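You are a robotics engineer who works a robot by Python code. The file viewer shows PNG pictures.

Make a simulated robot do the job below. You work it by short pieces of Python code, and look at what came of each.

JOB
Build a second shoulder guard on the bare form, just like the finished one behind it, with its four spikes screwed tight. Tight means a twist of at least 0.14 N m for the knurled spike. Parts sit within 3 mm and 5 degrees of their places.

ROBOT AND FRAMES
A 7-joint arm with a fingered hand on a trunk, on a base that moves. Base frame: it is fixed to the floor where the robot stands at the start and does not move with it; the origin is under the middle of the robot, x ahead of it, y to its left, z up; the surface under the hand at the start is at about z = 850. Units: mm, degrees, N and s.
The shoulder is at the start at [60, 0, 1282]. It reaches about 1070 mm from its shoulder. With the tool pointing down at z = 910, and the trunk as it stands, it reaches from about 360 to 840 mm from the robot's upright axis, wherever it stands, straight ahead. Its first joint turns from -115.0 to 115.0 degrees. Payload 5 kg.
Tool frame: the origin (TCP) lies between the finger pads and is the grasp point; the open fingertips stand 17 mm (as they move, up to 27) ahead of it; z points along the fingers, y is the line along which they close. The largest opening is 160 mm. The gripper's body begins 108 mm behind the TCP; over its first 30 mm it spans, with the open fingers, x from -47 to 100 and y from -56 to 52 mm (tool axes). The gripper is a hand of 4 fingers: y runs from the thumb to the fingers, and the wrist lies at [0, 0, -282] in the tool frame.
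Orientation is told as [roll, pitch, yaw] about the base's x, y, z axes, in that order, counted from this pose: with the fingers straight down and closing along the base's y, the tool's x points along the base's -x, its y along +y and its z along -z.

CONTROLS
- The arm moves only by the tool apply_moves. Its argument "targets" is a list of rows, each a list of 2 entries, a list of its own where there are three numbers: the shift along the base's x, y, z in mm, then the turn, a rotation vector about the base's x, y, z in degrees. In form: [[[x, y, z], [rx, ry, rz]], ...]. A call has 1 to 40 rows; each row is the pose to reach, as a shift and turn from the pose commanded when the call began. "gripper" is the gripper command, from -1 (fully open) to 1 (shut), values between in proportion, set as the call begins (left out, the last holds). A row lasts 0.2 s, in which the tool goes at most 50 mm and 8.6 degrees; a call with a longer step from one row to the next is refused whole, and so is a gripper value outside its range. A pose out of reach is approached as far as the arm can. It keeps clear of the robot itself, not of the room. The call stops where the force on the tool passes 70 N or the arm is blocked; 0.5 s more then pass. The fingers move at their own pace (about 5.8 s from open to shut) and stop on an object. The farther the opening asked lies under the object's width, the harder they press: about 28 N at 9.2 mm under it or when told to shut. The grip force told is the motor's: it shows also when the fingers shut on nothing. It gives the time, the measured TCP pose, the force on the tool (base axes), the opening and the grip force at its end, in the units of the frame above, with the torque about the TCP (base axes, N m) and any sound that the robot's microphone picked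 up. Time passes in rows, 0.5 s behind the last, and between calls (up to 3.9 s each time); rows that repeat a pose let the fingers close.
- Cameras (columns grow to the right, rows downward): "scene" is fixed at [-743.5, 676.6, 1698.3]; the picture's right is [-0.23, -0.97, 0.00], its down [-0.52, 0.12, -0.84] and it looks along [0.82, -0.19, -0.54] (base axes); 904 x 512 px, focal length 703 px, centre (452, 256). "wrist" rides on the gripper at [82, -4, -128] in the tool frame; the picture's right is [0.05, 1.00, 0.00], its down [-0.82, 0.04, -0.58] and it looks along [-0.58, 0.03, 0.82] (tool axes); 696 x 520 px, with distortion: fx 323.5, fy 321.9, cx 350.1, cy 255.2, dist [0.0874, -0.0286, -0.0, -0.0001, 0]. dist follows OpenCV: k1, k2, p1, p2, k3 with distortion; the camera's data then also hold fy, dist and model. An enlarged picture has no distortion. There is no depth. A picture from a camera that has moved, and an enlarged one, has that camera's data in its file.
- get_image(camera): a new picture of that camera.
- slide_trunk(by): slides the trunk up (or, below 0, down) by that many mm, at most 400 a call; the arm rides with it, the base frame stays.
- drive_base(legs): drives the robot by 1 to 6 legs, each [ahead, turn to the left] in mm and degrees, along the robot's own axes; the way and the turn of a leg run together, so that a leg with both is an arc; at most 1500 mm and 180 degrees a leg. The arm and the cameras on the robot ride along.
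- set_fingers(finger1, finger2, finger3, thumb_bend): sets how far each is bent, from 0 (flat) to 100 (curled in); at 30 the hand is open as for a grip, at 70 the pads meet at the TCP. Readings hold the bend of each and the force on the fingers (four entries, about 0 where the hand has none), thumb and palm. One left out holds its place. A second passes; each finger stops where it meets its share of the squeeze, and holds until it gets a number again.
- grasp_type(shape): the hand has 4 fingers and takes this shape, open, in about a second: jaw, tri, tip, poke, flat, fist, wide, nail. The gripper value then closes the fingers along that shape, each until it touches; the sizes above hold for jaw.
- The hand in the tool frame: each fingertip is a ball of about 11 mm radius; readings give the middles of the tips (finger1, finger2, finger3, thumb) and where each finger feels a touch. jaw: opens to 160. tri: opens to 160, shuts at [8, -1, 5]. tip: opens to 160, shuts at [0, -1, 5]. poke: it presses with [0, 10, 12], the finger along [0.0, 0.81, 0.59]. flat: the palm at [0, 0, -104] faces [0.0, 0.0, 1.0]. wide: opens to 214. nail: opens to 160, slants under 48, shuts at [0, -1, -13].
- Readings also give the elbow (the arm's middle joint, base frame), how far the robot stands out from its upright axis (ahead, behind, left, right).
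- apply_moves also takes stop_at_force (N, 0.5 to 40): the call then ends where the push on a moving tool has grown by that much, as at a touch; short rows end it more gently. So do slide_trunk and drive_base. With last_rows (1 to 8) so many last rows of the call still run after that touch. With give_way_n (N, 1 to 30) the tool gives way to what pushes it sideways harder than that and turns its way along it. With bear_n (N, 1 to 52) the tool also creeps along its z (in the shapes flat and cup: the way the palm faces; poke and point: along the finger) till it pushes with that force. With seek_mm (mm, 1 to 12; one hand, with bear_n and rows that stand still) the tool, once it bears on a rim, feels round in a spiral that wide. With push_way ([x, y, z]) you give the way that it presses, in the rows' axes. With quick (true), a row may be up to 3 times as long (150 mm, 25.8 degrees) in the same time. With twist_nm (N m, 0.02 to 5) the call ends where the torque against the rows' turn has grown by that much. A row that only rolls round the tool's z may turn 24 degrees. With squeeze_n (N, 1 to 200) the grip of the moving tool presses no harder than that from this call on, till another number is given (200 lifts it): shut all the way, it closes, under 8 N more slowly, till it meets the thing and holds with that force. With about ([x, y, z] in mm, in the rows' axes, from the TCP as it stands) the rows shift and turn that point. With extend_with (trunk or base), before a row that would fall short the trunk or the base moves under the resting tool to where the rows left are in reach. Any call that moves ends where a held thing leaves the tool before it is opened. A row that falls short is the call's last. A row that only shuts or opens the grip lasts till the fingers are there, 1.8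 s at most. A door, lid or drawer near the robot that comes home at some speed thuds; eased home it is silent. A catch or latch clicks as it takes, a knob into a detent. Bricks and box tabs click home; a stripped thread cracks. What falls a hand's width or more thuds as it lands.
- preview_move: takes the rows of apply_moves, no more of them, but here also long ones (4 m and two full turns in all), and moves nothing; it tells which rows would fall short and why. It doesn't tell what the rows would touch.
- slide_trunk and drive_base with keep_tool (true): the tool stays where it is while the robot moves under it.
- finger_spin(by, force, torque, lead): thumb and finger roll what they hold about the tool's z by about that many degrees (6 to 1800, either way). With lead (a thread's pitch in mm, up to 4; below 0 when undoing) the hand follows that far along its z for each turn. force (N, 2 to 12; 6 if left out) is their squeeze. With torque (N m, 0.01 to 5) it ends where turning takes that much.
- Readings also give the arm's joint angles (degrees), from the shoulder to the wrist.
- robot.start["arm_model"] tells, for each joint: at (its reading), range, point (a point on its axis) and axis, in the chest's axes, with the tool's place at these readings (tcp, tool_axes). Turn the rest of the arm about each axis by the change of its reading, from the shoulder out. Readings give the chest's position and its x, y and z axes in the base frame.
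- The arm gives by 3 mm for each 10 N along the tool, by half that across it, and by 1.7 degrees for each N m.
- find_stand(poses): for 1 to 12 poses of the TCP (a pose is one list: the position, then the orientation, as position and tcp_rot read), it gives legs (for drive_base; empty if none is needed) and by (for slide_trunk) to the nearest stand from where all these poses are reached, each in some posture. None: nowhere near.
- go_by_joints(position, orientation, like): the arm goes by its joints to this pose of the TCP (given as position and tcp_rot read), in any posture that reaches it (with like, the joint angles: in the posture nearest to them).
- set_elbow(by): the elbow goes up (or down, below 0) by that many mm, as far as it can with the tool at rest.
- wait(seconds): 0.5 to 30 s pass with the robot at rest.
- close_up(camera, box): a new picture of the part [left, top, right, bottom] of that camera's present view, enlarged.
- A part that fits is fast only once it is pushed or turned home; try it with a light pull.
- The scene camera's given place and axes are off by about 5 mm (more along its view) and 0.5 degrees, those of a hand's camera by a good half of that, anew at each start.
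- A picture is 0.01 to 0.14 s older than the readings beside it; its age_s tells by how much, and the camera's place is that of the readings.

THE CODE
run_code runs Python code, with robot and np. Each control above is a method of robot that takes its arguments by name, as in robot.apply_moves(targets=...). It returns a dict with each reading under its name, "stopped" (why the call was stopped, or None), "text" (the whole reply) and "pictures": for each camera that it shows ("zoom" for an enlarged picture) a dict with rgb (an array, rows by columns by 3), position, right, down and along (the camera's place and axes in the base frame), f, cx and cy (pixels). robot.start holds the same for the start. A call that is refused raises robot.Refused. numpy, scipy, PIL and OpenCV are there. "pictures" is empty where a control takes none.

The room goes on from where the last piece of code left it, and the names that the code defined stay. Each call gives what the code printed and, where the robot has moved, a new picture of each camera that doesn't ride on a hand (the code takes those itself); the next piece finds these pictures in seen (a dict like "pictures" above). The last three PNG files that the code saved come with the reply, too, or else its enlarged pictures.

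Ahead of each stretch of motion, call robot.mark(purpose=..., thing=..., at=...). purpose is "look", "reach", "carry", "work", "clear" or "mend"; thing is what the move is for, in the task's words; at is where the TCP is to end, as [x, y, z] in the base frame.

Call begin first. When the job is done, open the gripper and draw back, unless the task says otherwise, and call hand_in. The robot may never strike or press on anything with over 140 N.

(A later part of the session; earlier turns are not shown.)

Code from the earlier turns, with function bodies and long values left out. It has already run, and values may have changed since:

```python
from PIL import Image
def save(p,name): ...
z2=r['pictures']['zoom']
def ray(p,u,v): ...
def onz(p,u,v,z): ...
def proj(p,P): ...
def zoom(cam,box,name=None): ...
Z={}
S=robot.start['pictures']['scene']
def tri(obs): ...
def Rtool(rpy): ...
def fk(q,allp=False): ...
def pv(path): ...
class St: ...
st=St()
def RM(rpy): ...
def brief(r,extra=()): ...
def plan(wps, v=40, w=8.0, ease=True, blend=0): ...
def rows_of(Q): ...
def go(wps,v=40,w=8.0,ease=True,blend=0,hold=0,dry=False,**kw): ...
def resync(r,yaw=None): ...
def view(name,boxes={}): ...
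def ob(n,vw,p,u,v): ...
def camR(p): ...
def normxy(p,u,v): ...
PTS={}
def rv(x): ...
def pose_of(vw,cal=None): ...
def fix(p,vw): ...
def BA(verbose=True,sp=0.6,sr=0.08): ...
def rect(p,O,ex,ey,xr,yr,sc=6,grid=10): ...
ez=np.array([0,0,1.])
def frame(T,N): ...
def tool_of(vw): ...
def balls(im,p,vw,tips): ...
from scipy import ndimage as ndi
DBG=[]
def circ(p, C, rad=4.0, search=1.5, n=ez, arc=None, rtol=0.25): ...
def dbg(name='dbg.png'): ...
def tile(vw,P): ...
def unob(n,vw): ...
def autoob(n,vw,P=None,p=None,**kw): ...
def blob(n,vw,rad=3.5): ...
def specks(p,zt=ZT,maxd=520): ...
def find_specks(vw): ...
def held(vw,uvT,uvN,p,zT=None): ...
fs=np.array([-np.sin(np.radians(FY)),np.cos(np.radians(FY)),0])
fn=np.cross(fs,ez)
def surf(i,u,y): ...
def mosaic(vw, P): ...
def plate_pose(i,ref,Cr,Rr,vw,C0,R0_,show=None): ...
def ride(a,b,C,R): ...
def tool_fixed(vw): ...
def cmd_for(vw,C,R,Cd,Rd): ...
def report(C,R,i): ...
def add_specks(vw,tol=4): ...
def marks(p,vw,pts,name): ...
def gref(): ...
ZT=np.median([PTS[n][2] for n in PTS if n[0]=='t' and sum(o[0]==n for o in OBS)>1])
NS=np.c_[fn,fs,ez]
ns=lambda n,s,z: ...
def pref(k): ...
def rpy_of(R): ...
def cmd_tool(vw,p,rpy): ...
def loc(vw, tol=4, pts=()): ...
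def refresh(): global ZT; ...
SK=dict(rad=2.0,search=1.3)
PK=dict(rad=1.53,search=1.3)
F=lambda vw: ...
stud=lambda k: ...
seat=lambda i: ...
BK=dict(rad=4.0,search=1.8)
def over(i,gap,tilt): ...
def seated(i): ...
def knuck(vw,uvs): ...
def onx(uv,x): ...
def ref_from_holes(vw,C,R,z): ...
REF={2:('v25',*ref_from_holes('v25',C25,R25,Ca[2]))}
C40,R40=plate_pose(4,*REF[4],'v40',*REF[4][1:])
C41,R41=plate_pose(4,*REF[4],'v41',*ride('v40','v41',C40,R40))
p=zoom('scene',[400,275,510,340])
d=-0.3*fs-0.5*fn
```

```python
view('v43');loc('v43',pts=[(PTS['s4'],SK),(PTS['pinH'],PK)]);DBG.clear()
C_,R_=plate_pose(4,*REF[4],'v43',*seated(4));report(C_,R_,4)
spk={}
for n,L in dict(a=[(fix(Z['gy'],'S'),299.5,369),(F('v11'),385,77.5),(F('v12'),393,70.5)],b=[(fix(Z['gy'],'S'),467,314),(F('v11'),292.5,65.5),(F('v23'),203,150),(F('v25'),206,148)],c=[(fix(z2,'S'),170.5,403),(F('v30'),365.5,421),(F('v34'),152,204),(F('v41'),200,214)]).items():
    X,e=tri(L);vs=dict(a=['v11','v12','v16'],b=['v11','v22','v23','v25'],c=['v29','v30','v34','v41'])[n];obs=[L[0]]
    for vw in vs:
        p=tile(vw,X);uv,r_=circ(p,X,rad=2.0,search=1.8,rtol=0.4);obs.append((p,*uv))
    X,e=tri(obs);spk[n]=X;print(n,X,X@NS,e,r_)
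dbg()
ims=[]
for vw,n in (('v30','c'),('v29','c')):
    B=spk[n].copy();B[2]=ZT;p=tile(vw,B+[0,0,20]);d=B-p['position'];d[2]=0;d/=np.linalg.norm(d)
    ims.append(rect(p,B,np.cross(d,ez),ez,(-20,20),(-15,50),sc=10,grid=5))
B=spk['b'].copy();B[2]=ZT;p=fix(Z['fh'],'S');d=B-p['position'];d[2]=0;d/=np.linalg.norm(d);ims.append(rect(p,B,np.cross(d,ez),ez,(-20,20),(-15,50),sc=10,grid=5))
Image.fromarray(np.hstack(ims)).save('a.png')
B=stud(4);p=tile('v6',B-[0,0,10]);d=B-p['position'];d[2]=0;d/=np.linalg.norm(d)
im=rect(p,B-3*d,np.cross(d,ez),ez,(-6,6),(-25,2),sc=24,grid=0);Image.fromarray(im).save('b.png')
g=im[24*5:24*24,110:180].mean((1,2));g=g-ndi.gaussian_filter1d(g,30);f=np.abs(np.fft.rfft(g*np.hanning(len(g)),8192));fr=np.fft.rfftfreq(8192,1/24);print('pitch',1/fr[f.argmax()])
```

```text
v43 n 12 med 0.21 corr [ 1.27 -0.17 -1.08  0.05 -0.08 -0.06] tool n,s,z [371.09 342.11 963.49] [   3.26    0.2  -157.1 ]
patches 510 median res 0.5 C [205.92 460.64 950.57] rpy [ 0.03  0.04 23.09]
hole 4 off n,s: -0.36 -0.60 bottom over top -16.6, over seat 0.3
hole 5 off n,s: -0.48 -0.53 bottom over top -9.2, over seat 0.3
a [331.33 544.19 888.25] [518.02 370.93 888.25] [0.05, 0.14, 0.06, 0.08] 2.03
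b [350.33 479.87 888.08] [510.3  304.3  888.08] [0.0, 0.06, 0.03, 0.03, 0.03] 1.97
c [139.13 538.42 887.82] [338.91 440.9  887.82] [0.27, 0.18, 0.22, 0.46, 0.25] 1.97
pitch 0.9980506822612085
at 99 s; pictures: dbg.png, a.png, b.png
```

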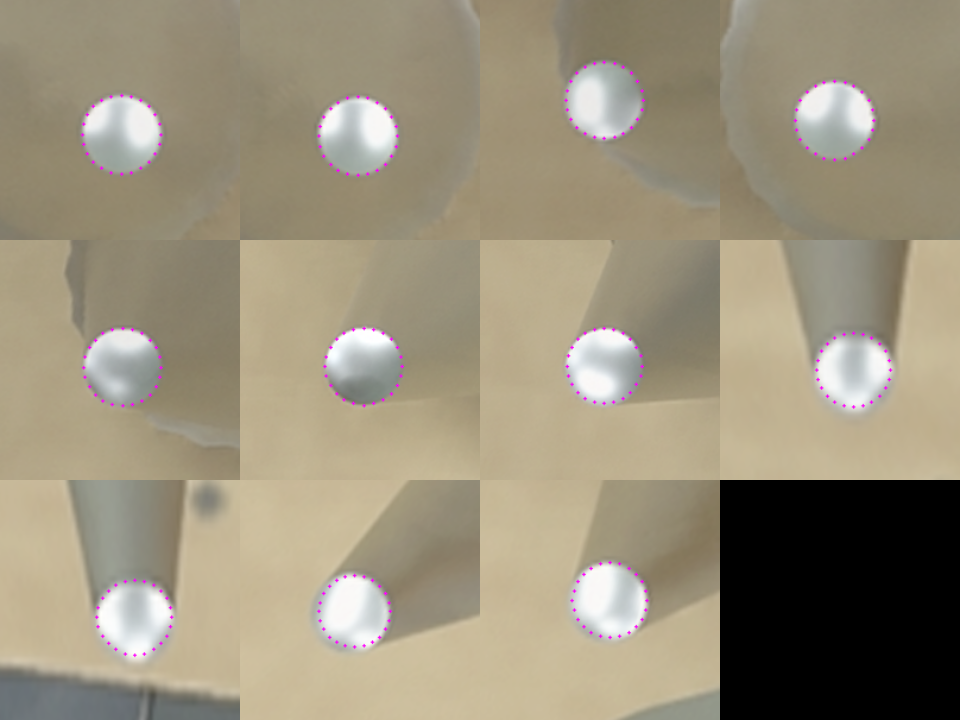

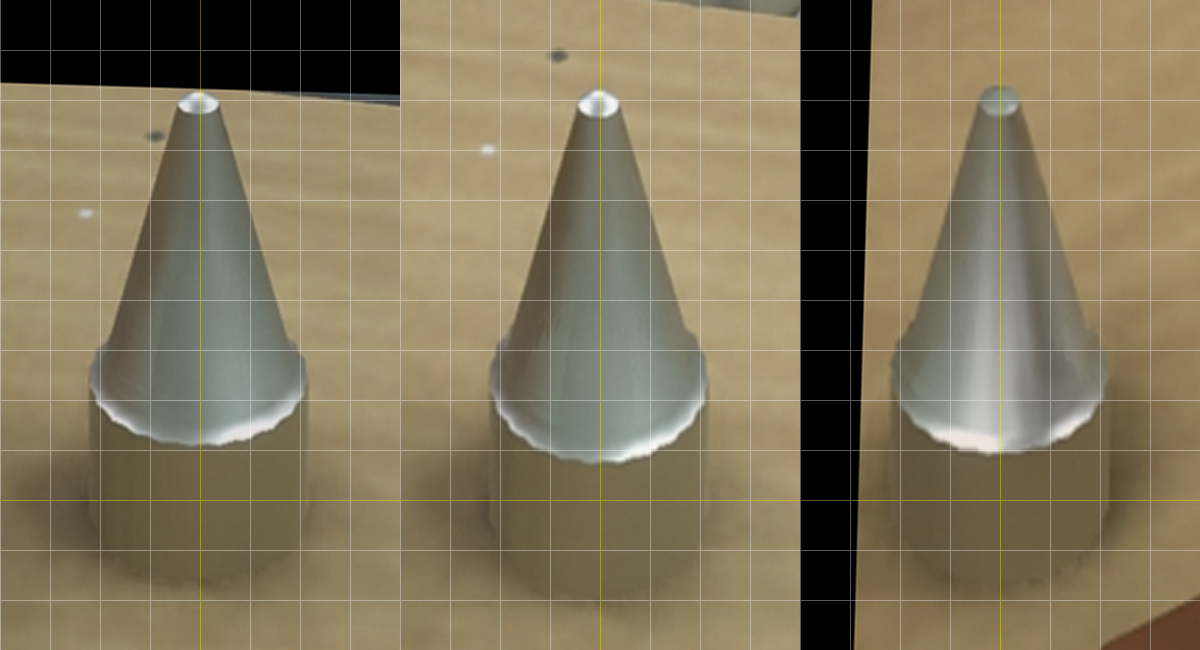

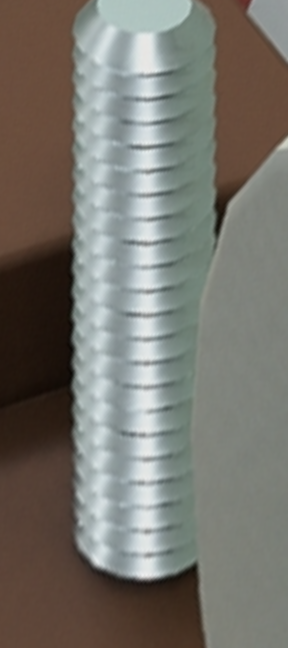

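```python
r=go([(st.p+[0,0,42],st.rpy)],v=25)
robot.mark(purpose='reach',thing='first spike',at=[139,538,869])
r=robot.grasp_type(shape='tip');st.last=r;brief(r)
view('v44');Z['tip']=zoom('scene',[370,200,550,340],'a.png')
```

```text
cmd [ 208.    462.27 1006.51] [   3.21    0.07 -157.  ]
stopped None; time 99.7; position [206.5, 462.3, 1004.4]; tcp_rot [3.3, 0.4, -157.0]; force [0.3, -0.9, -0.1]; moment [0.03, -0.02, 0.04]; finger_gap 67.8; finger_force 0.1; bend [53.0, 53.0, 53.0, 53.0]; finger forces [0.0, 0.1, 0.0, 0.0, 0.0, 0.0]; fingertips [[30.0, 43.9, 7.0], [0.3, 44.9, 7.0], [-30.4, 43.6, 7.2], [0.2, -47.0, 4.1]]; joint angles [-68.2, 59.0, -67.4, 114.7, 44.5, 69.3, 75.4]; chest position [52.1, -49.4, 1289.5]; 
+ joints allow a turn about the tool's z of [130.0, -340.0]
stopped None; time 100.6; position [206.5, 462.2, 1004.1]; tcp_rot [3.4, 0.4, -157.0]; force [0.7, -0.2, 0.8]; moment [-0.02, 0.0, 0.01]; finger_gap 159.2; finger_force 0.0; bend [7.0, 31.0, 8.0, 31.0]; finger forces [0.0, 0.0, 0.0, 0.1, 0.1, 0.0]; fingertips [[29.9, 117.4, -8.2], [0.3, 88.7, 6.9], [-29.9, 118.7, -8.5], [0.2, -91.5, 5.3]]; joint angles [-68.1, 59.1, -67.4, 114.6, 44.5, 69.4, 75.4]; chest position [52.1, -49.4, 1289.5];
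at 101 s; pictures: scene, v44.png, a.png
```

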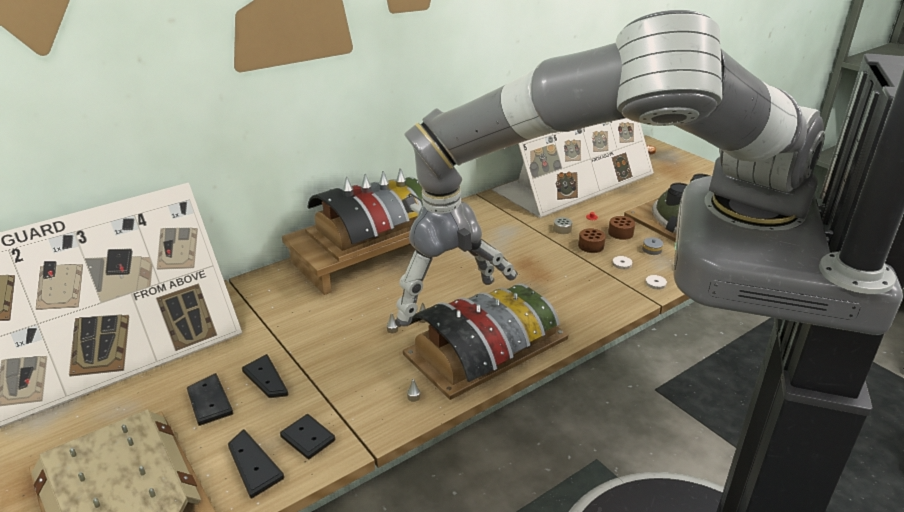

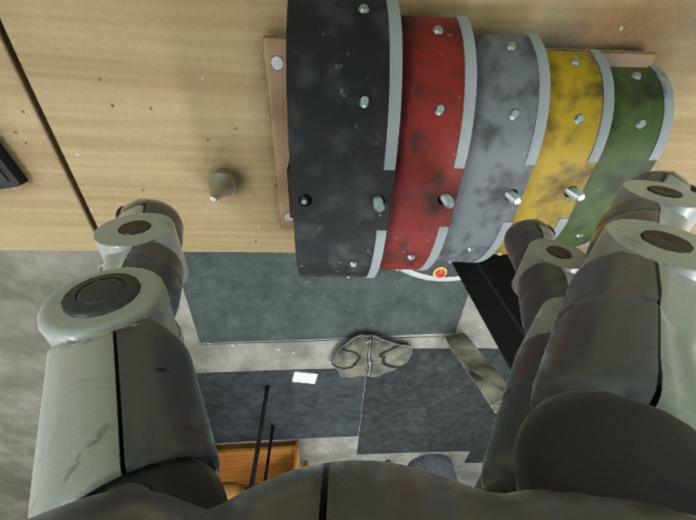

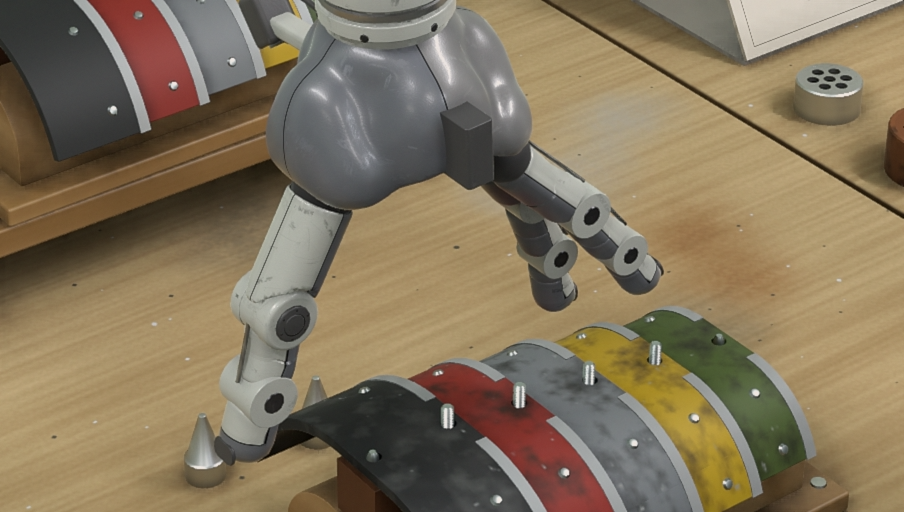

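```python
c=spk['c'];wp=[([c[0]+6,c[1]-7,1000],[0,0,-72]),([c[0],c[1],915],[0,0,-67])]
Q=go(wp,v=16,w=6.5,blend=20,dry=True)
assert 'every row' in robot.preview_move(targets=rows_of(Q))['text']
r=go(wp,v=16,w=6.5,blend=20,gripper=0.42)
```

```text
20 every row is in reach
fingertips at the last pose, as now bent (base frame): [[234.0, 610.0, 922.0], [220.0, 572.0, 907.0], [258.0, 555.0, 923.0], [54.0, 501.0, 909.0]]
cmd [139.13 538.42 915.  ] [  0.   0. -67.]
stopped None; time 105.1; position [138.9, 537.9, 914.6]; tcp_rot [0.0, 0.0, -66.8]; force [-0.5, 0.1, -0.2]; moment [-0.02, 0.05, 0.0]; finger_gap 47.3; finger_force 0.0; bend [1.0, 59.0, 5.0, 58.0]; finger forces [0.1, 0.1, 0.0, 0.0, 0.0, 0.0]; fingertips [[31.0, 125.4, -14.8], [-0.3, 32.9, 5.3], [-29.9, 119.0, -9.6], [-0.5, -35.6, 3.4]]; joint angles [-55.7, 56.7, -40.0, 103.4, 41.8, 48.2, 8.3]; chest position [52.1, -49.5, 1289.0]; 
+ joints allow a turn about the tool's z of [190.0, -260.0]
at 105 s; pictures: scene
```

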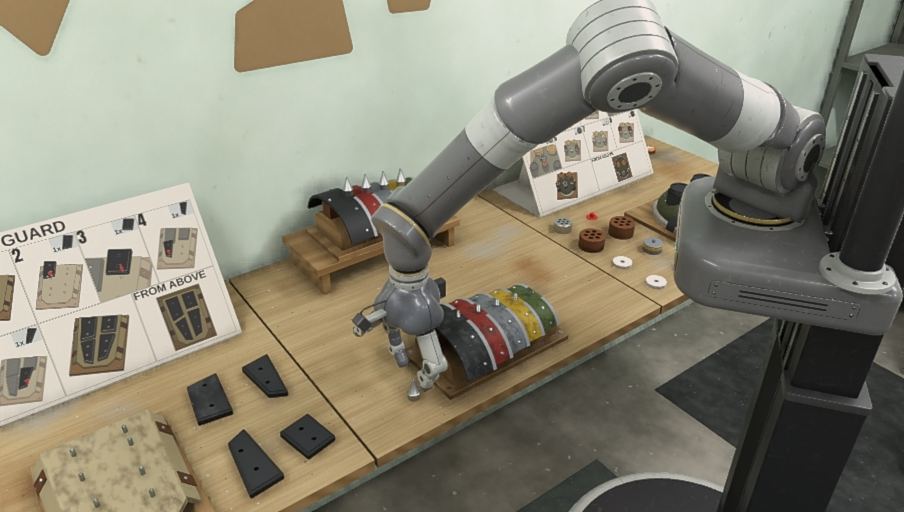

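```python
TK=dict(rad=2.0,search=2.0,rtol=0.4)
view('v45');loc('v45',pts=[(spk['c'],TK),(PTS['bHn'],BK)]);dbg()
t,R=tool_fixed('v45');print(R.T@(spk['c']-t))
Z['tip2']=zoom('scene',[355,310,475,410],'a.png')
```

```text
v45 n 10 med 0.35 corr [-0.18 -0.24 -0.26  0.1  -0.12 -0.1 ] tool n,s,z [339.26 439.24 913.35] [  0.11  -0.   -67.03]
[ 1.66 -0.4  25.52]
at 105 s; pictures: v45.png, dbg.png, a.png
```

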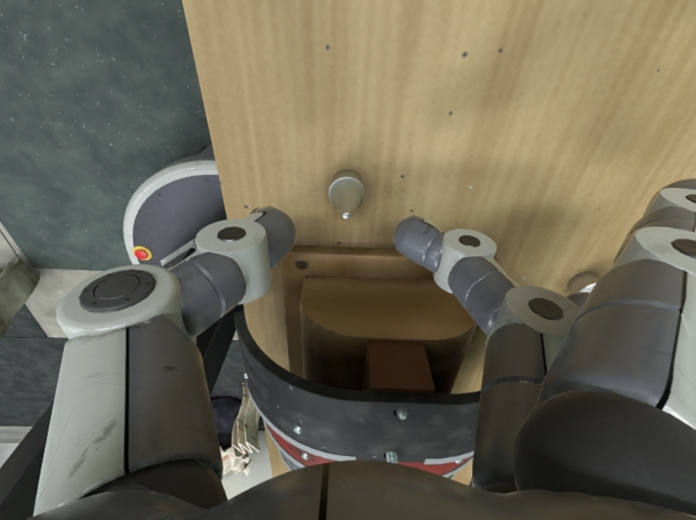

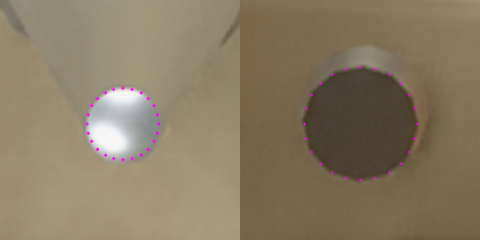

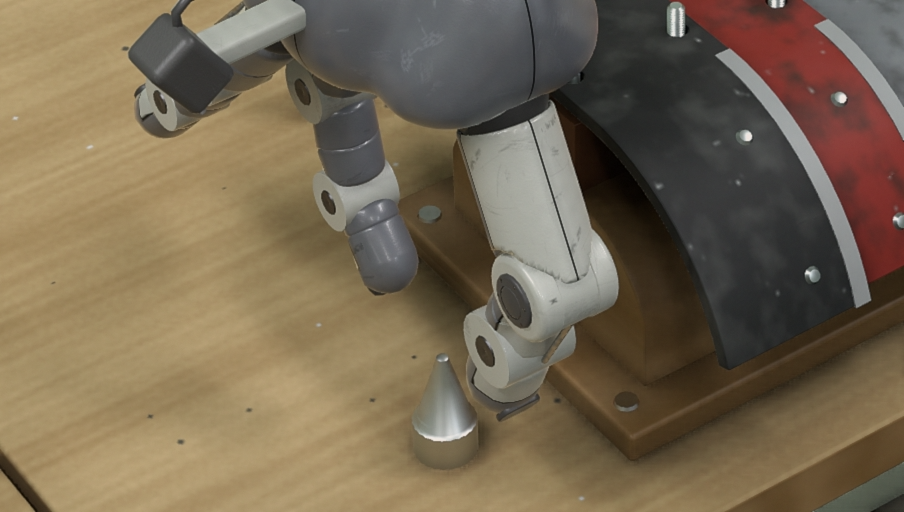

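```python
def go_rows(Q,**kw):
    Q=np.array(Q);r=robot.apply_moves(targets=rows_of(Q),**kw)
    if r['stopped'] is None and 'bear_n' not in kw: st.p=Q[-1,:3].copy();st.rpy=Q[-1,3:].copy()
    else: resync(r,Q[-1,5])
    st.last=r;print('cmd',st.p,st.rpy);brief(r);return r
def grasp_pose(tip,yaw,h):
    R=Rtool([0,0,yaw]);p=tip+R[:,1]*0.8;p[2]=ZT+h;return p,[0,0,yaw]
tg=cmd_tool('v45',*grasp_pose(spk['c'],-67,22))
Q=list(plan([(tg[0]+[0,0,20],tg[1]),tg],v=5,ease=False))+[np.r_[tg[0]-[0,0,k],tg[1]] for k in (1,2,3,4,5,6)]
r=go_rows(Q,stop_at_force=3)
view('v46');loc('v46',pts=[(spk['c'],TK)]);DBG.clear()
t,R=tool_fixed('v46');print(R.T@(spk['c']-t),'height',t[2]-ZT)
zoom('scene',[385,365,445,410],'a.png');
```

```text
cmd [138.  539.2 868.4] [  0.    0.1 -66.9]
stopped stopped in row 15: the force on the tool changed by as much as was asked; the commanded pose now lies on the row's line, as far along as the tool got; time 108.6; position [138.0, 539.2, 868.4]; tcp_rot [0.0, 0.1, -66.9]; force [0.0, -0.9, 1.0]; moment [0.01, -0.04, 0.03]; finger_gap 48.3; finger_force 0.1; bend [1.0, 59.0, 5.0, 58.0]; finger forces [0.0, 0.5, 0.0, 0.0, 0.0, 0.0]; fingertips [[31.0, 125.4, -14.8], [-0.3, 32.9, 5.3], [-29.9, 119.0, -9.6], [-0.5, -35.6, 3.4]]; joint angles [-53.4, 61.2, -36.4, 101.5, 46.1, 44.2, 7.6]; chest position [52.0, -49.5, 1289.0]; 
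+ touch [None, [-1.2, 32.5, 17.5], None, None]
+ joints allow a turn about the tool's z of [190.0, -260.0]
+ stopped in row 15 the force on the tool changed by as much as was asked; the commanded pose now lies on the row's line, as far along as the tool got
v46 n 6 med 0.48 corr [-1.   -0.82 -0.08  0.13 -0.26  0.  ] tool n,s,z [338.44 439.9  867.59] [  0.37   0.04 -67.1 ]
[  1.01   0.6  -20.23] height 19.382242305944374
at 109 s; pictures: scene, v46.png, a.png
```

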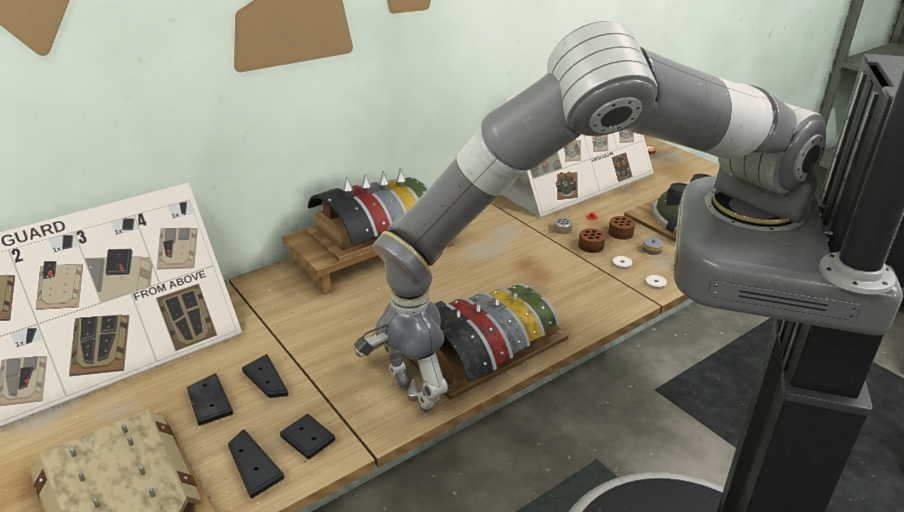

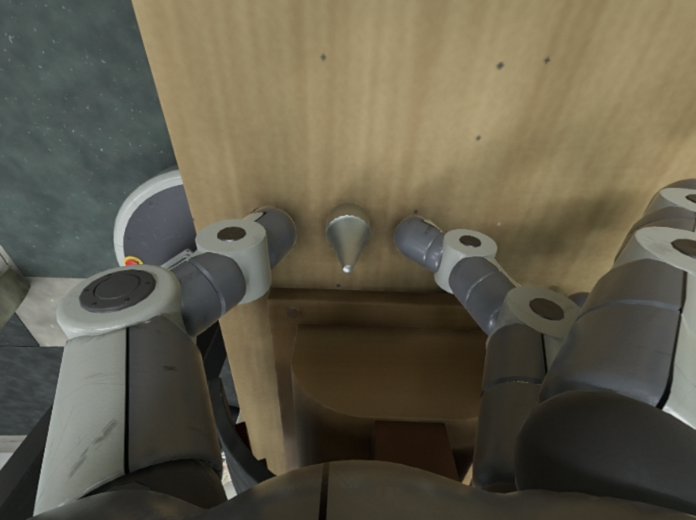

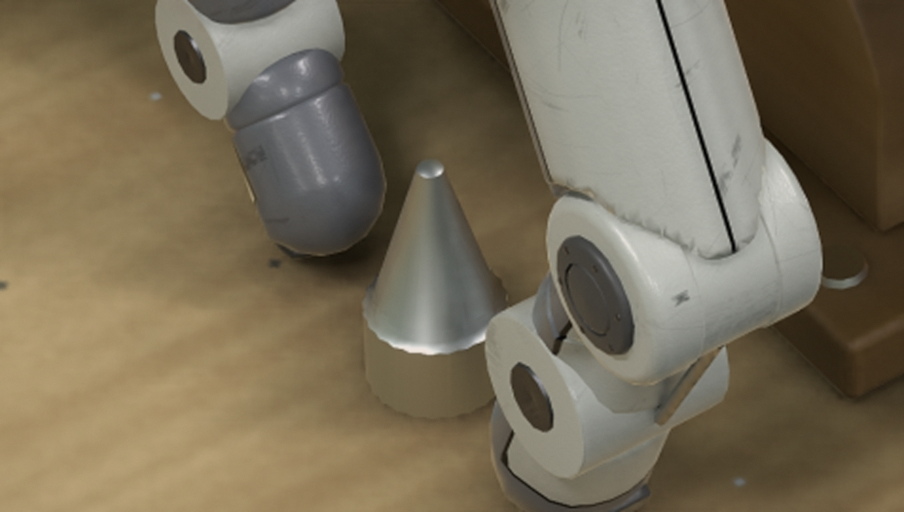

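```python
r=go([(st.p+0.9*fs+1.2*fn+[0,0,0.3],st.rpy)],v=5,ease=False,hold=7,gripper=1,squeeze_n=9)
view('v47');zoom('wrist',[280,180,420,285],'b.png');zoom('scene',[385,365,445,410],'a.png');
```

```text
cmd [138.75 540.5  868.7 ] [  0.    0.1 -66.9]
stopped None; time 110.6; position [140.0, 539.5, 868.0]; tcp_rot [0.0, 0.1, -66.9]; force [-0.5, -0.4, 0.5]; moment [0.01, 0.04, 0.0]; finger_gap 19.1; finger_force 8.9; bend [12.0, 67.0, 13.0, 65.0]; finger forces [0.0, 6.8, 0.1, 0.0, 6.8, 0.1]; fingertips [[30.3, 110.4, -3.3], [0.2, 17.4, 5.6], [-30.1, 111.9, -3.4], [0.3, -22.1, 3.8]]; joint angles [-53.2, 61.3, -36.4, 101.2, 45.9, 44.4, 7.6]; chest position [52.1, -49.4, 1289.0]; 
+ mean force [-0.25, 0.21, 0.37]
+ touch [None, [-0.4, 8.9, 6.0], None, [2.0, -12.0, 5.5]]
+ joints allow a turn about the tool's z of [190.0, -260.0]
at 111 s; pictures: scene, v47.png, b.png, a.png
```

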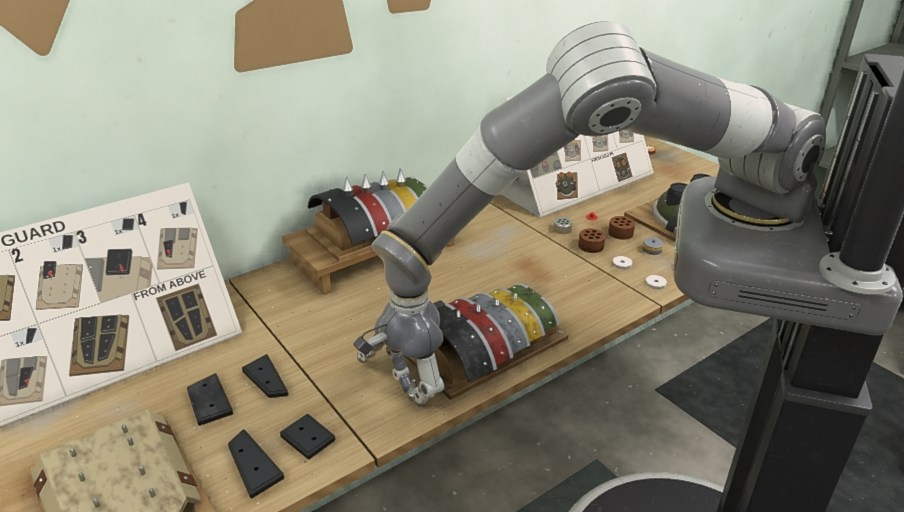

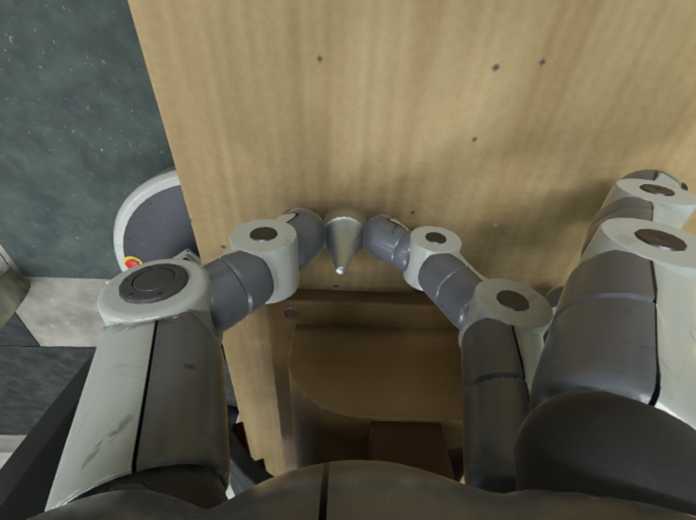

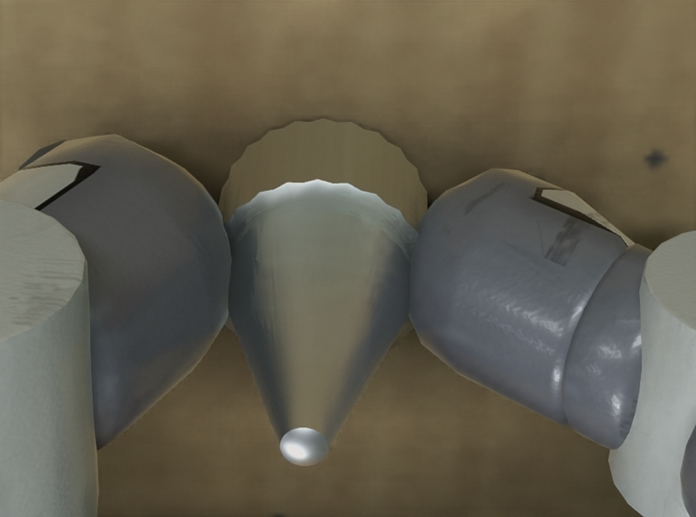

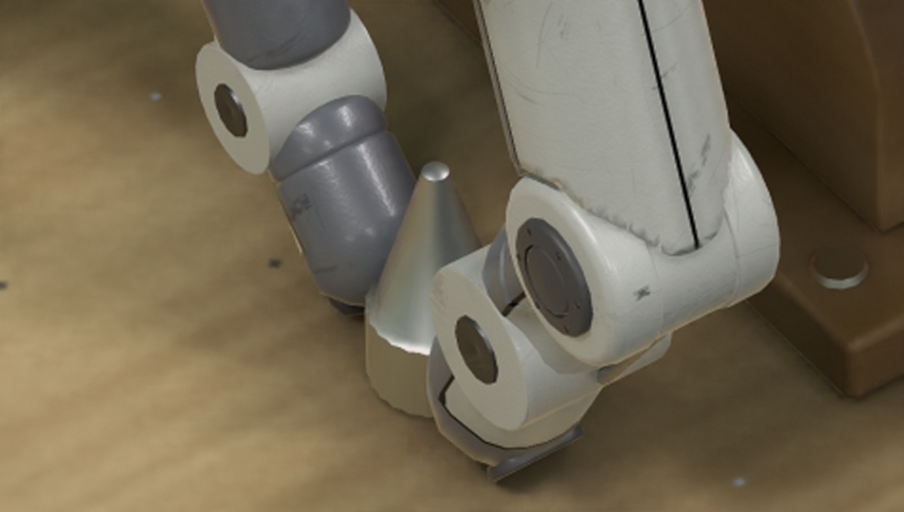

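```python
def spike_pose(vw,tip0,ps=None,ax0=ez):
    # tip from the wrist (and scene) picture, base from the lower rim's near arc
    p=tile(vw,tip0-20*ax0);uv,_=circ(p,tip0,rad=2.0,search=3.0,rtol=0.3)
    if ps is not None:
        q=fix(ps,'S');T0=onz(p,*uv,tip0[2]);uv2,_=circ(q,T0,rad=2.0,search=2.0,rtol=0.3);T,e=tri([(p,*uv),(q,*uv2)]);T=onz(p,*uv,T[2]);print('tip tri',e,'dz',round(T[2]-tip0[2],2))
    else: T=onz(p,*uv,tip0[2])
    B=tip0-39.8*ax0;B[2]=T[2]-39.8;ax=(T-B)/np.linalg.norm(T-B)
    for it in range(2):
        uvb,rb=circ(p,B,rad=10.9,search=2.0 if it==0 else 0.6,n=ax,arc=(25,156),rtol=0.1)
        o,d=ray(p,*uvb);b=(o-T)@d;L=-b+np.sqrt(b*b-((o-T)@(o-T)-39.8**2));B=o+L*d;ax=(T-B)/39.8
        if it==0: DBG.pop()
    t,R=tool_fixed(vw)
    print('base',B@NS,'lean n,s deg',np.degrees((ax@NS)[:2]),'rim r',round(rb,2),'| in hand base',R.T@(B-t),'tip',R.T@(T-t))
    return B,T
view('v47');loc('v47')
B47,T47=spike_pose('v47',spk['c'],zoom('scene',[385,365,445,410]));dbg()
I3=np.eye(3)
tg=cmd_for('v47',B47,I3,stud(4)+[0,0,6],I3);print(tg)
robot.mark(purpose='carry',thing='first spike',at=[float(x) for x in tg[0]-[0,0,8]])
up=st.p.copy();up[2]=1002;top=tg[0].copy();top[2]=1002
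r=go([(up,st.rpy),(top,tg[1]),tg],v=24,blend=28,hold=1)
```

```text
v47 n 6 med 0.12 corr [ 0.31 -0.37  0.52  0.   -0.02  0.01] tool n,s,z [340.   440.52 868.21] [ -0.01   0.01 -67.08]
tip tri [0.04, 0.04] dz 0.92
base [339.15 440.63 848.97] lean n,s deg [-1.97  0.17] rim r 10.87 | in hand base [ 0.1  -0.85 19.24] tip [  0.22  -2.23 -20.54]
(array([213.94, 443.33, 987.06]), array([  0. ,   0.1, -66.9]))
cmd [213.94 443.33 987.06] [  0.    0.1 -66.9]
stopped None; time 113.7; position [215.0, 440.7, 986.8]; tcp_rot [0.0, 0.1, -66.9]; force [-1.0, 0.4, 0.5]; moment [-0.02, 0.0, -0.02]; finger_gap 18.4; finger_force 9.0; bend [17.0, 67.0, 27.0, 65.0]; finger forces [0.0, 7.0, 0.0, 0.0, 6.9, 0.0]; fingertips [[30.1, 103.8, 0.3], [0.2, 17.4, 5.6], [-30.0, 95.4, 5.2], [0.3, -22.1, 3.8]]; joint angles [-52.1, 41.6, -45.2, 120.0, 37.2, 45.1, -2.0]; chest position [51.2, -48.4, 1287.0]; 
+ touch [None, [-0.9, 8.9, 6.3], None, [1.7, -12.2, 5.5]]
+ joints allow a turn about the tool's z of [220.0, -250.0]
at 114 s; pictures: scene, v47.png, dbg.png
```

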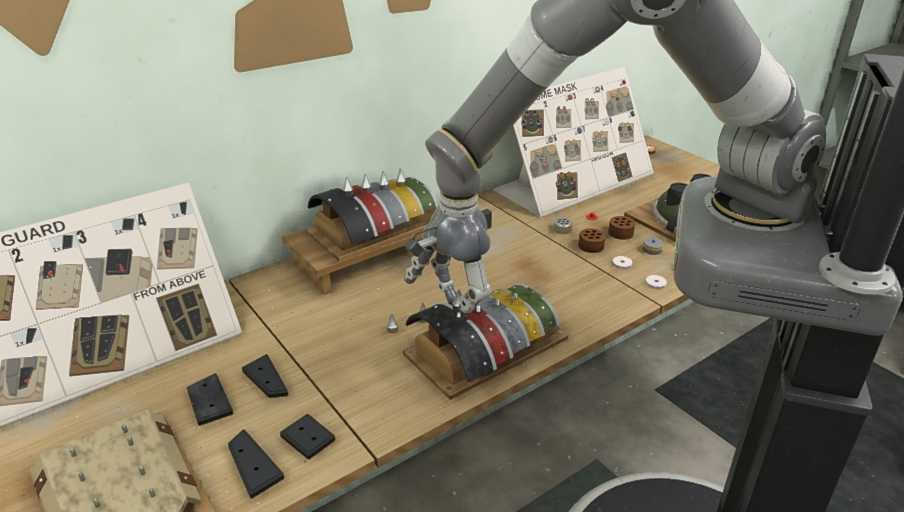

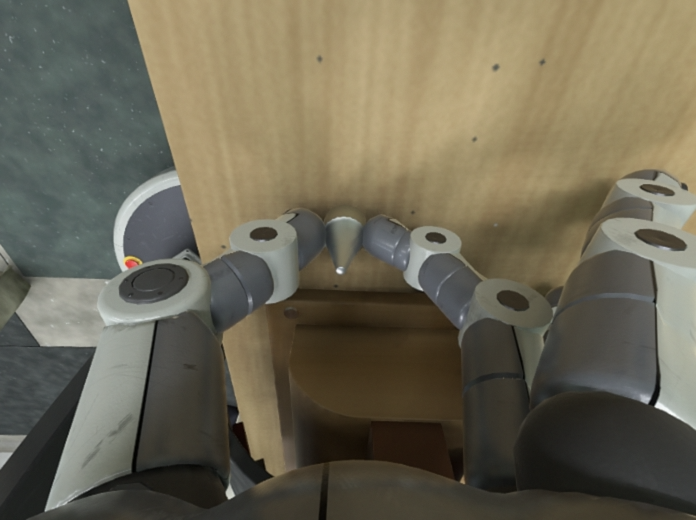

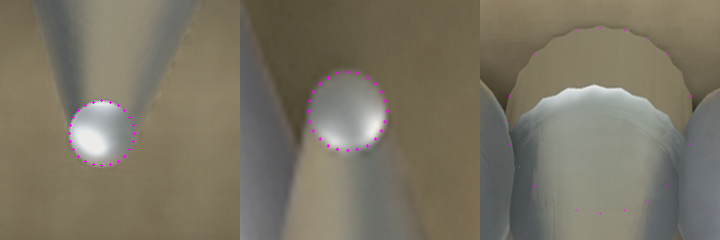

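```python
def sbox(P,w=60):
    u,v=proj(fix(S,'S'),P)[0];return [u-w/2,v-w*.3,u+w/2,v+w*.3]
view('v48');loc('v48',pts=[(PTS[n],SK) for n in ('s1','s2','s3')]+[(PTS['pinH'],PK)])
T0,_=ride('v47','v48',T47,I3);ps=zoom('scene',sbox(T0-[0,0,25],75),'a.png')
B48,T48=spike_pose('v48',T0,ps);dbg();print('off',(B48-stud(4))@NS)
```

```text
v48 n 17 med 0.19 corr [ 0.3   0.6  -0.32 -0.02  0.06 -0.07] tool n,s,z [372.   321.3  985.76] [ -0.04   0.01 -67.06]
tip tri [0.06, 0.06] dz -0.3
base [371.   321.52 966.21] lean n,s deg [-0.78 -0.45] rim r 10.78 | in hand base [ 0.21 -0.98 19.55] tip [ -0.09  -1.56 -20.24]
off [ 0.74 -0.25  4.88]
at 114 s; pictures: v48.png, a.png, dbg.png
```

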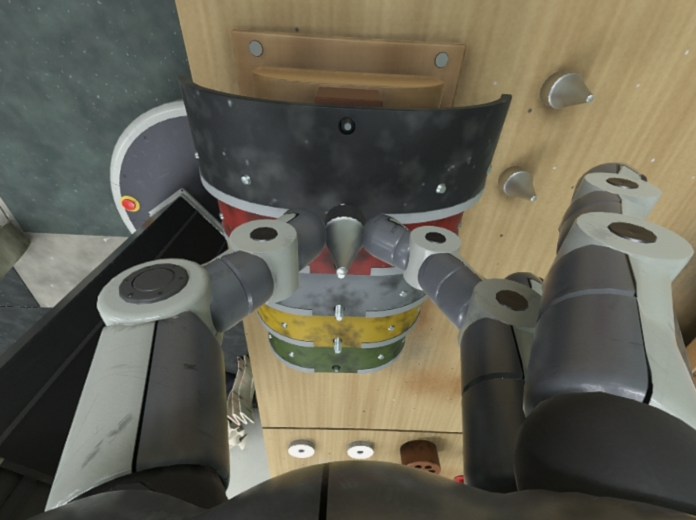

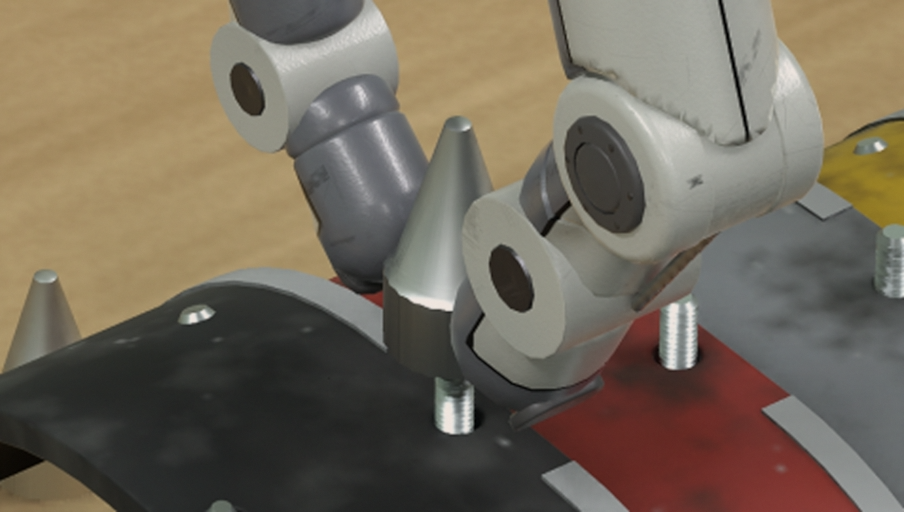

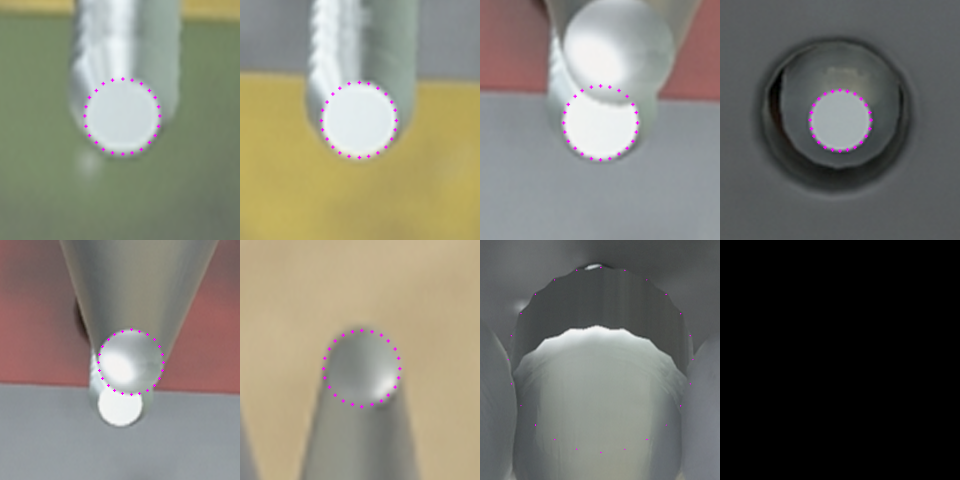

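```python
d=-0.6*fn+0.2*fs
r=go([(st.p+d+[0,0,-2.5],st.rpy),(st.p+d+[0,0,-14],st.rpy)],v=1.2,ease=False,stop_at_force=2.5)
view('v49');loc('v49',pts=[(PTS[n],SK) for n in ('s1','s2')]+[(PTS['pinH'],PK)]);DBG.clear()
T0,_=ride('v48','v49',T48,I3);ps=zoom('scene',sbox(T0-[0,0,25],75),'a.png')
B49,T49=spike_pose('v49',T0,ps);dbg();print('off',(B49-stud(4))@NS)
```

```text
cmd [214.  442.2 975.6] [  0.    0.1 -66.9]
stopped stopped in row 11: the force on the tool changed by as much as was asked; the commanded pose now lies on the row's line, as far along as the tool got; time 116.5; position [214.0, 442.2, 975.6]; tcp_rot [0.0, 0.1, -66.9]; force [0.2, -0.3, -0.6]; moment [0.0, 0.02, -0.03]; finger_gap 18.3; finger_force 8.8; bend [17.0, 67.0, 27.0, 65.0]; finger forces [0.1, 6.8, 0.0, 0.0, 6.2, 0.1]; fingertips [[30.1, 103.8, 0.3], [0.5, 17.8, 6.1], [-30.0, 95.4, 5.2], [0.3, -22.1, 3.8]]; joint angles [-51.2, 42.7, -43.8, 119.9, 38.8, 43.9, -2.5]; chest position [51.3, -48.2, 1287.0]; 
+ touch [None, [-1.0, 10.1, 5.8], None, [0.8, -12.3, 4.5]]
+ joints allow a turn about the tool's z of [220.0, -250.0]
+ stopped in row 11 the force on the tool changed by as much as was asked; the commanded pose now lies on the row's line, as far along as the tool got
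v49 n 14 med 0.18 corr [ 0.09  0.64 -0.81  0.01  0.12 -0.07] tool n,s,z [371.18 321.8  974.7 ] [ -0.02  -0.01 -67.06]
tip tri [0.11, 0.11] dz -0.18
base [370.27 321.7  954.97] lean n,s deg [ 0.07 -0.09] rim r 10.9 | in hand base [-0.1  -0.9  19.73] tip [ -0.16  -0.87 -20.07]
off [ 0.01 -0.08 -6.36]
at 116 s; pictures: scene, v49.png, a.png, dbg.png
```

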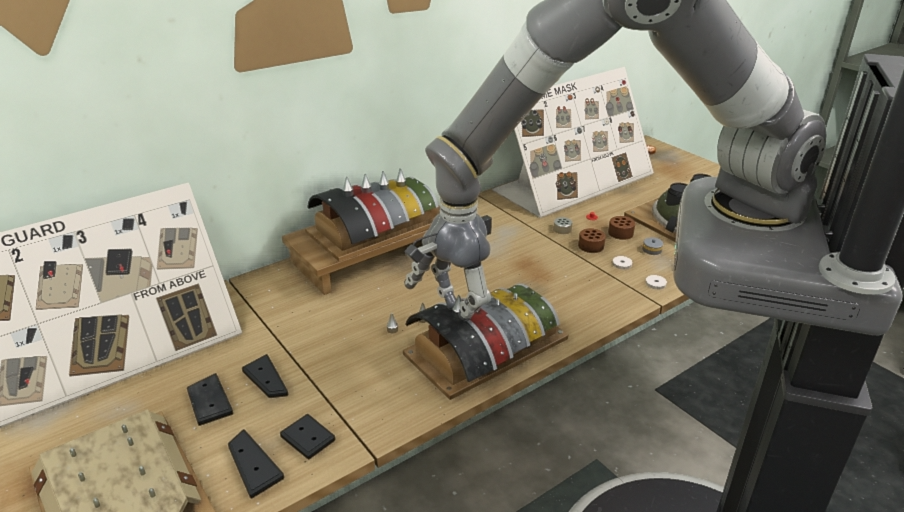

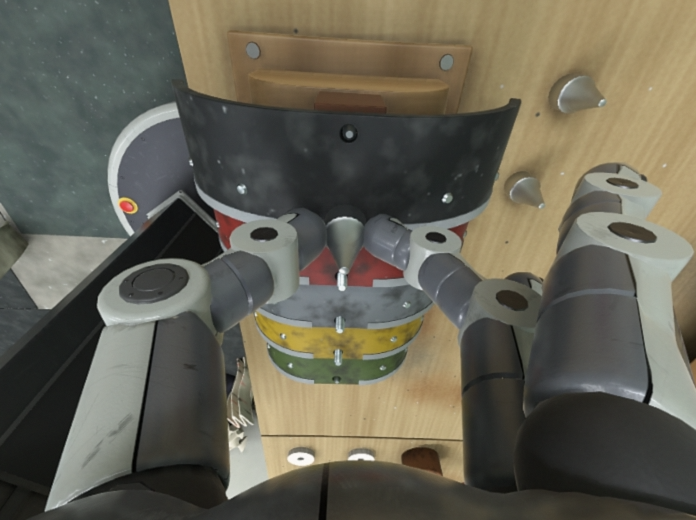

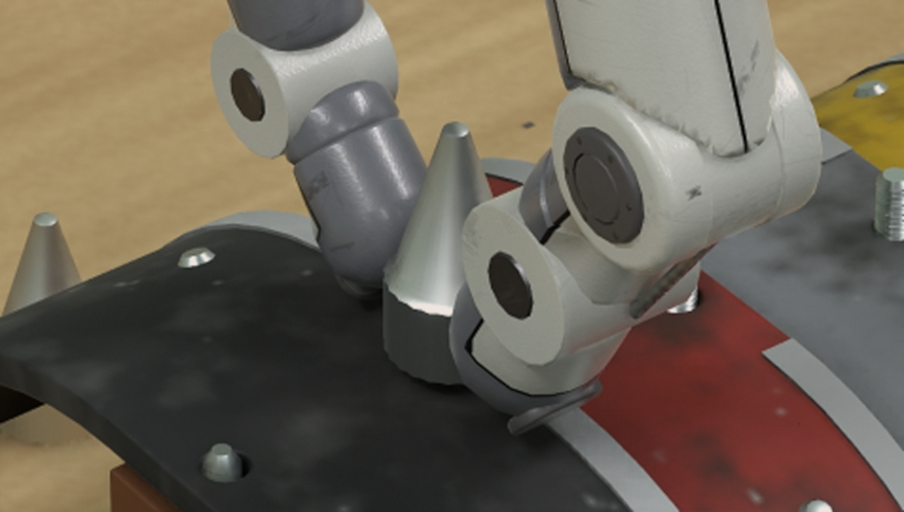

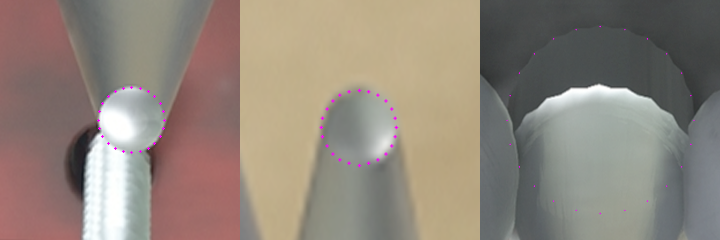

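```python
robot.mark(purpose='work',thing='first spike',at=[214,442,971])
r=robot.finger_spin(by=360,force=6,torque=0.2,lead=1.0);brief(r);resync(r)
view('v50');loc('v50',pts=[(PTS[n],SK) for n in ('s1','s2')]+[(PTS['pinH'],PK)]);DBG.clear()
ps=zoom('scene',sbox(T49-[0,0,25],75),'a.png')
B50,T50=spike_pose('v50',T49-[0,0,1],ps);dbg();print('off',(B50-stud(4))@NS)
```

```text
stopped None; time 132.6; position [213.9, 441.0, 974.5]; tcp_rot [-0.1, -0.4, 113.0]; force [-0.2, 0.0, -1.0]; moment [0.01, -0.02, -0.01]; finger_gap 25.7; finger_force 0.0; bend [5.0, 64.0, 5.0, 63.0]; finger forces [0.1, 0.0, 0.0, 0.0, 0.1, 0.0]; fingertips [[30.1, 120.8, -11.3], [-0.3, 23.3, 6.9], [-29.9, 121.1, -11.0], [0.4, -26.0, 3.7]]; joint angles [-69.1, 65.2, -69.8, 120.4, 57.1, 71.9, 153.0]; chest position [51.1, -48.1, 1287.3]; 
+ mean force [0.11, -0.46, 0.27]
+ fingers rolled 360.0
+ strokes 3
v50 n 16 med 1.09 corr [-0.9  -1.    1.17 -0.02 -0.12 -0.09] tool n,s,z [369.07 321.14 974.87] [ -0.23  -0.36 112.83]
tip tri [0.67, 0.67] dz 0.32
base [368.67 320.85 954.29] lean n,s deg [-0.12  0.88] rim r 10.78 | in hand base [ 0.43  0.49 20.57] tip [ -0.43   0.41 -19.22]
off [-1.6  -0.93 -7.04]
at 133 s; pictures: scene, v50.png, a.png, dbg.png
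```

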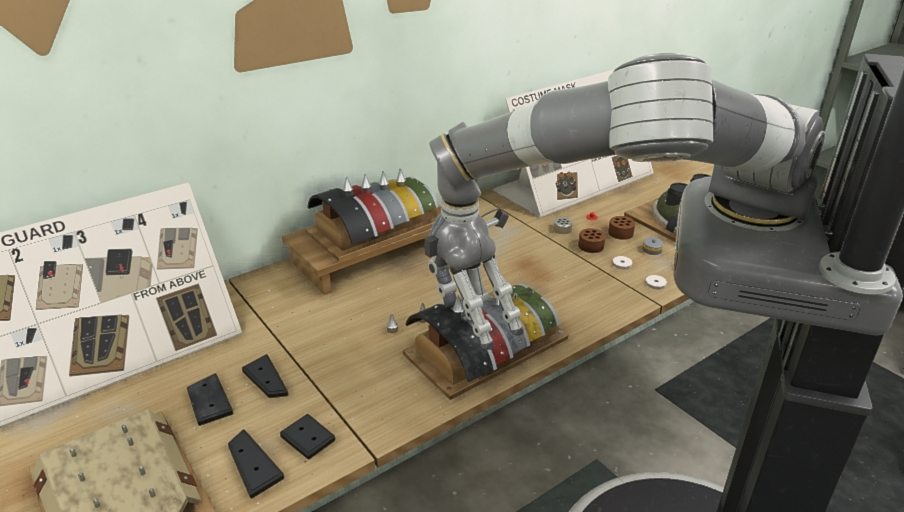

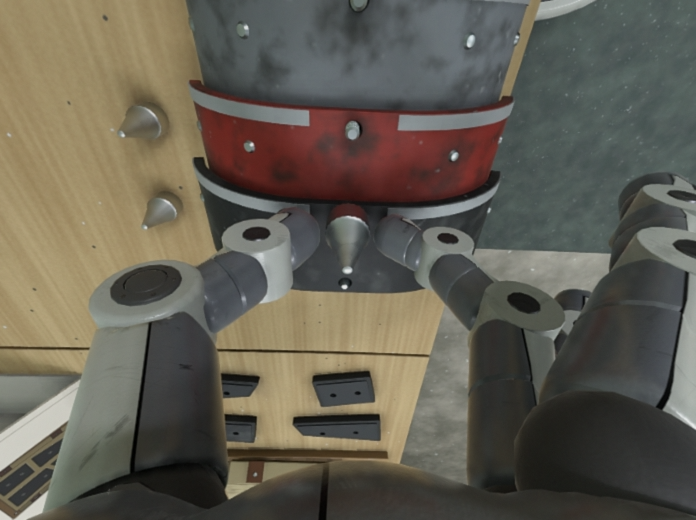

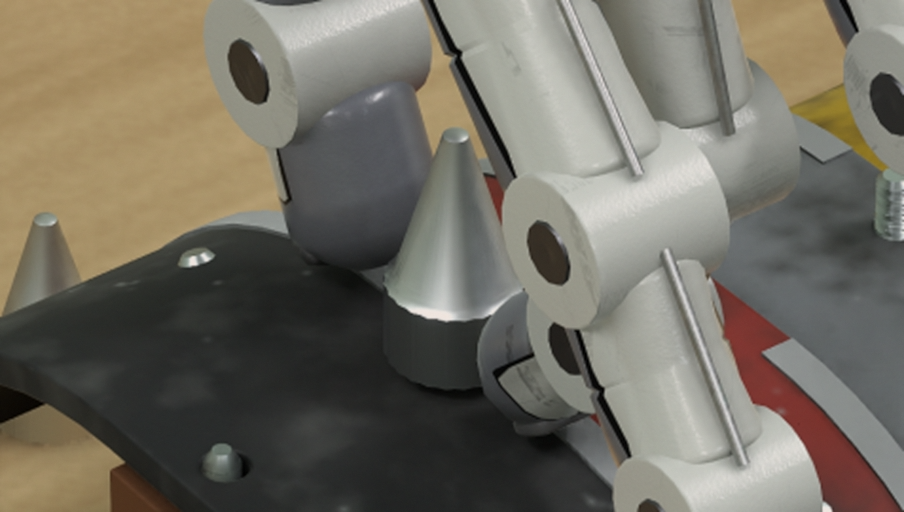

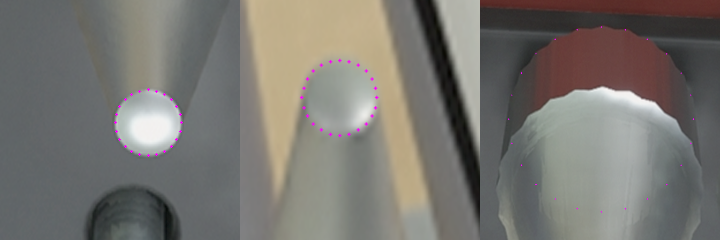

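```python
st.rpy[2]=-247.0
r=robot.finger_spin(by=1620,force=6,torque=0.2,lead=1.0);brief(r);print(r['text'][-400:])
```

```text
stopped None; time 193.0; position [213.9, 441.1, 971.1]; tcp_rot [-0.3, -0.3, 91.9]; force [0.2, -0.6, 0.2]; moment [0.01, 0.0, 0.0]; finger_gap 25.0; finger_force 0.0; bend [23.0, 65.0, 17.0, 64.0]; finger forces [0.1, 0.2, 0.0, 0.1, 0.0, 0.0]; fingertips [[30.1, 98.9, 1.8], [-0.7, 20.8, 5.9], [-30.3, 104.4, 0.5], [-0.2, -23.2, 4.4]]; joint angles [-70.4, 68.4, -71.6, 120.4, 58.4, 74.9, 172.4]; chest position [51.2, -48.2, 1287.0]; 
+ mean force [-0.07, -0.13, 0.26]
+ fingers rolled 1100.0
+ strokes 7
0.2, -23.2, 4.4]]
joint angles: [-70.4, 68.4, -71.6, 120.4, 58.4, 74.9, 172.4]
elbow: [-121.2, 308.9, 1411.6]
trunk travel left (down, up): [-892.0, 98.0]
robot x, y, heading: [48.2, -49.0, 59.2]
stands out: [565.0, 302.0, 419.0, 345.0]
chest position: [51.2, -48.2, 1287.0]
chest axes: [[0.5101, 0.8601, -0.0001], [-0.8601, 0.5101, -0.0002], [-0.0001, 0.0001, 1.0]]
fingers rolled: 1100.0
strokes: 7
at 193 s; pictures: scene
```

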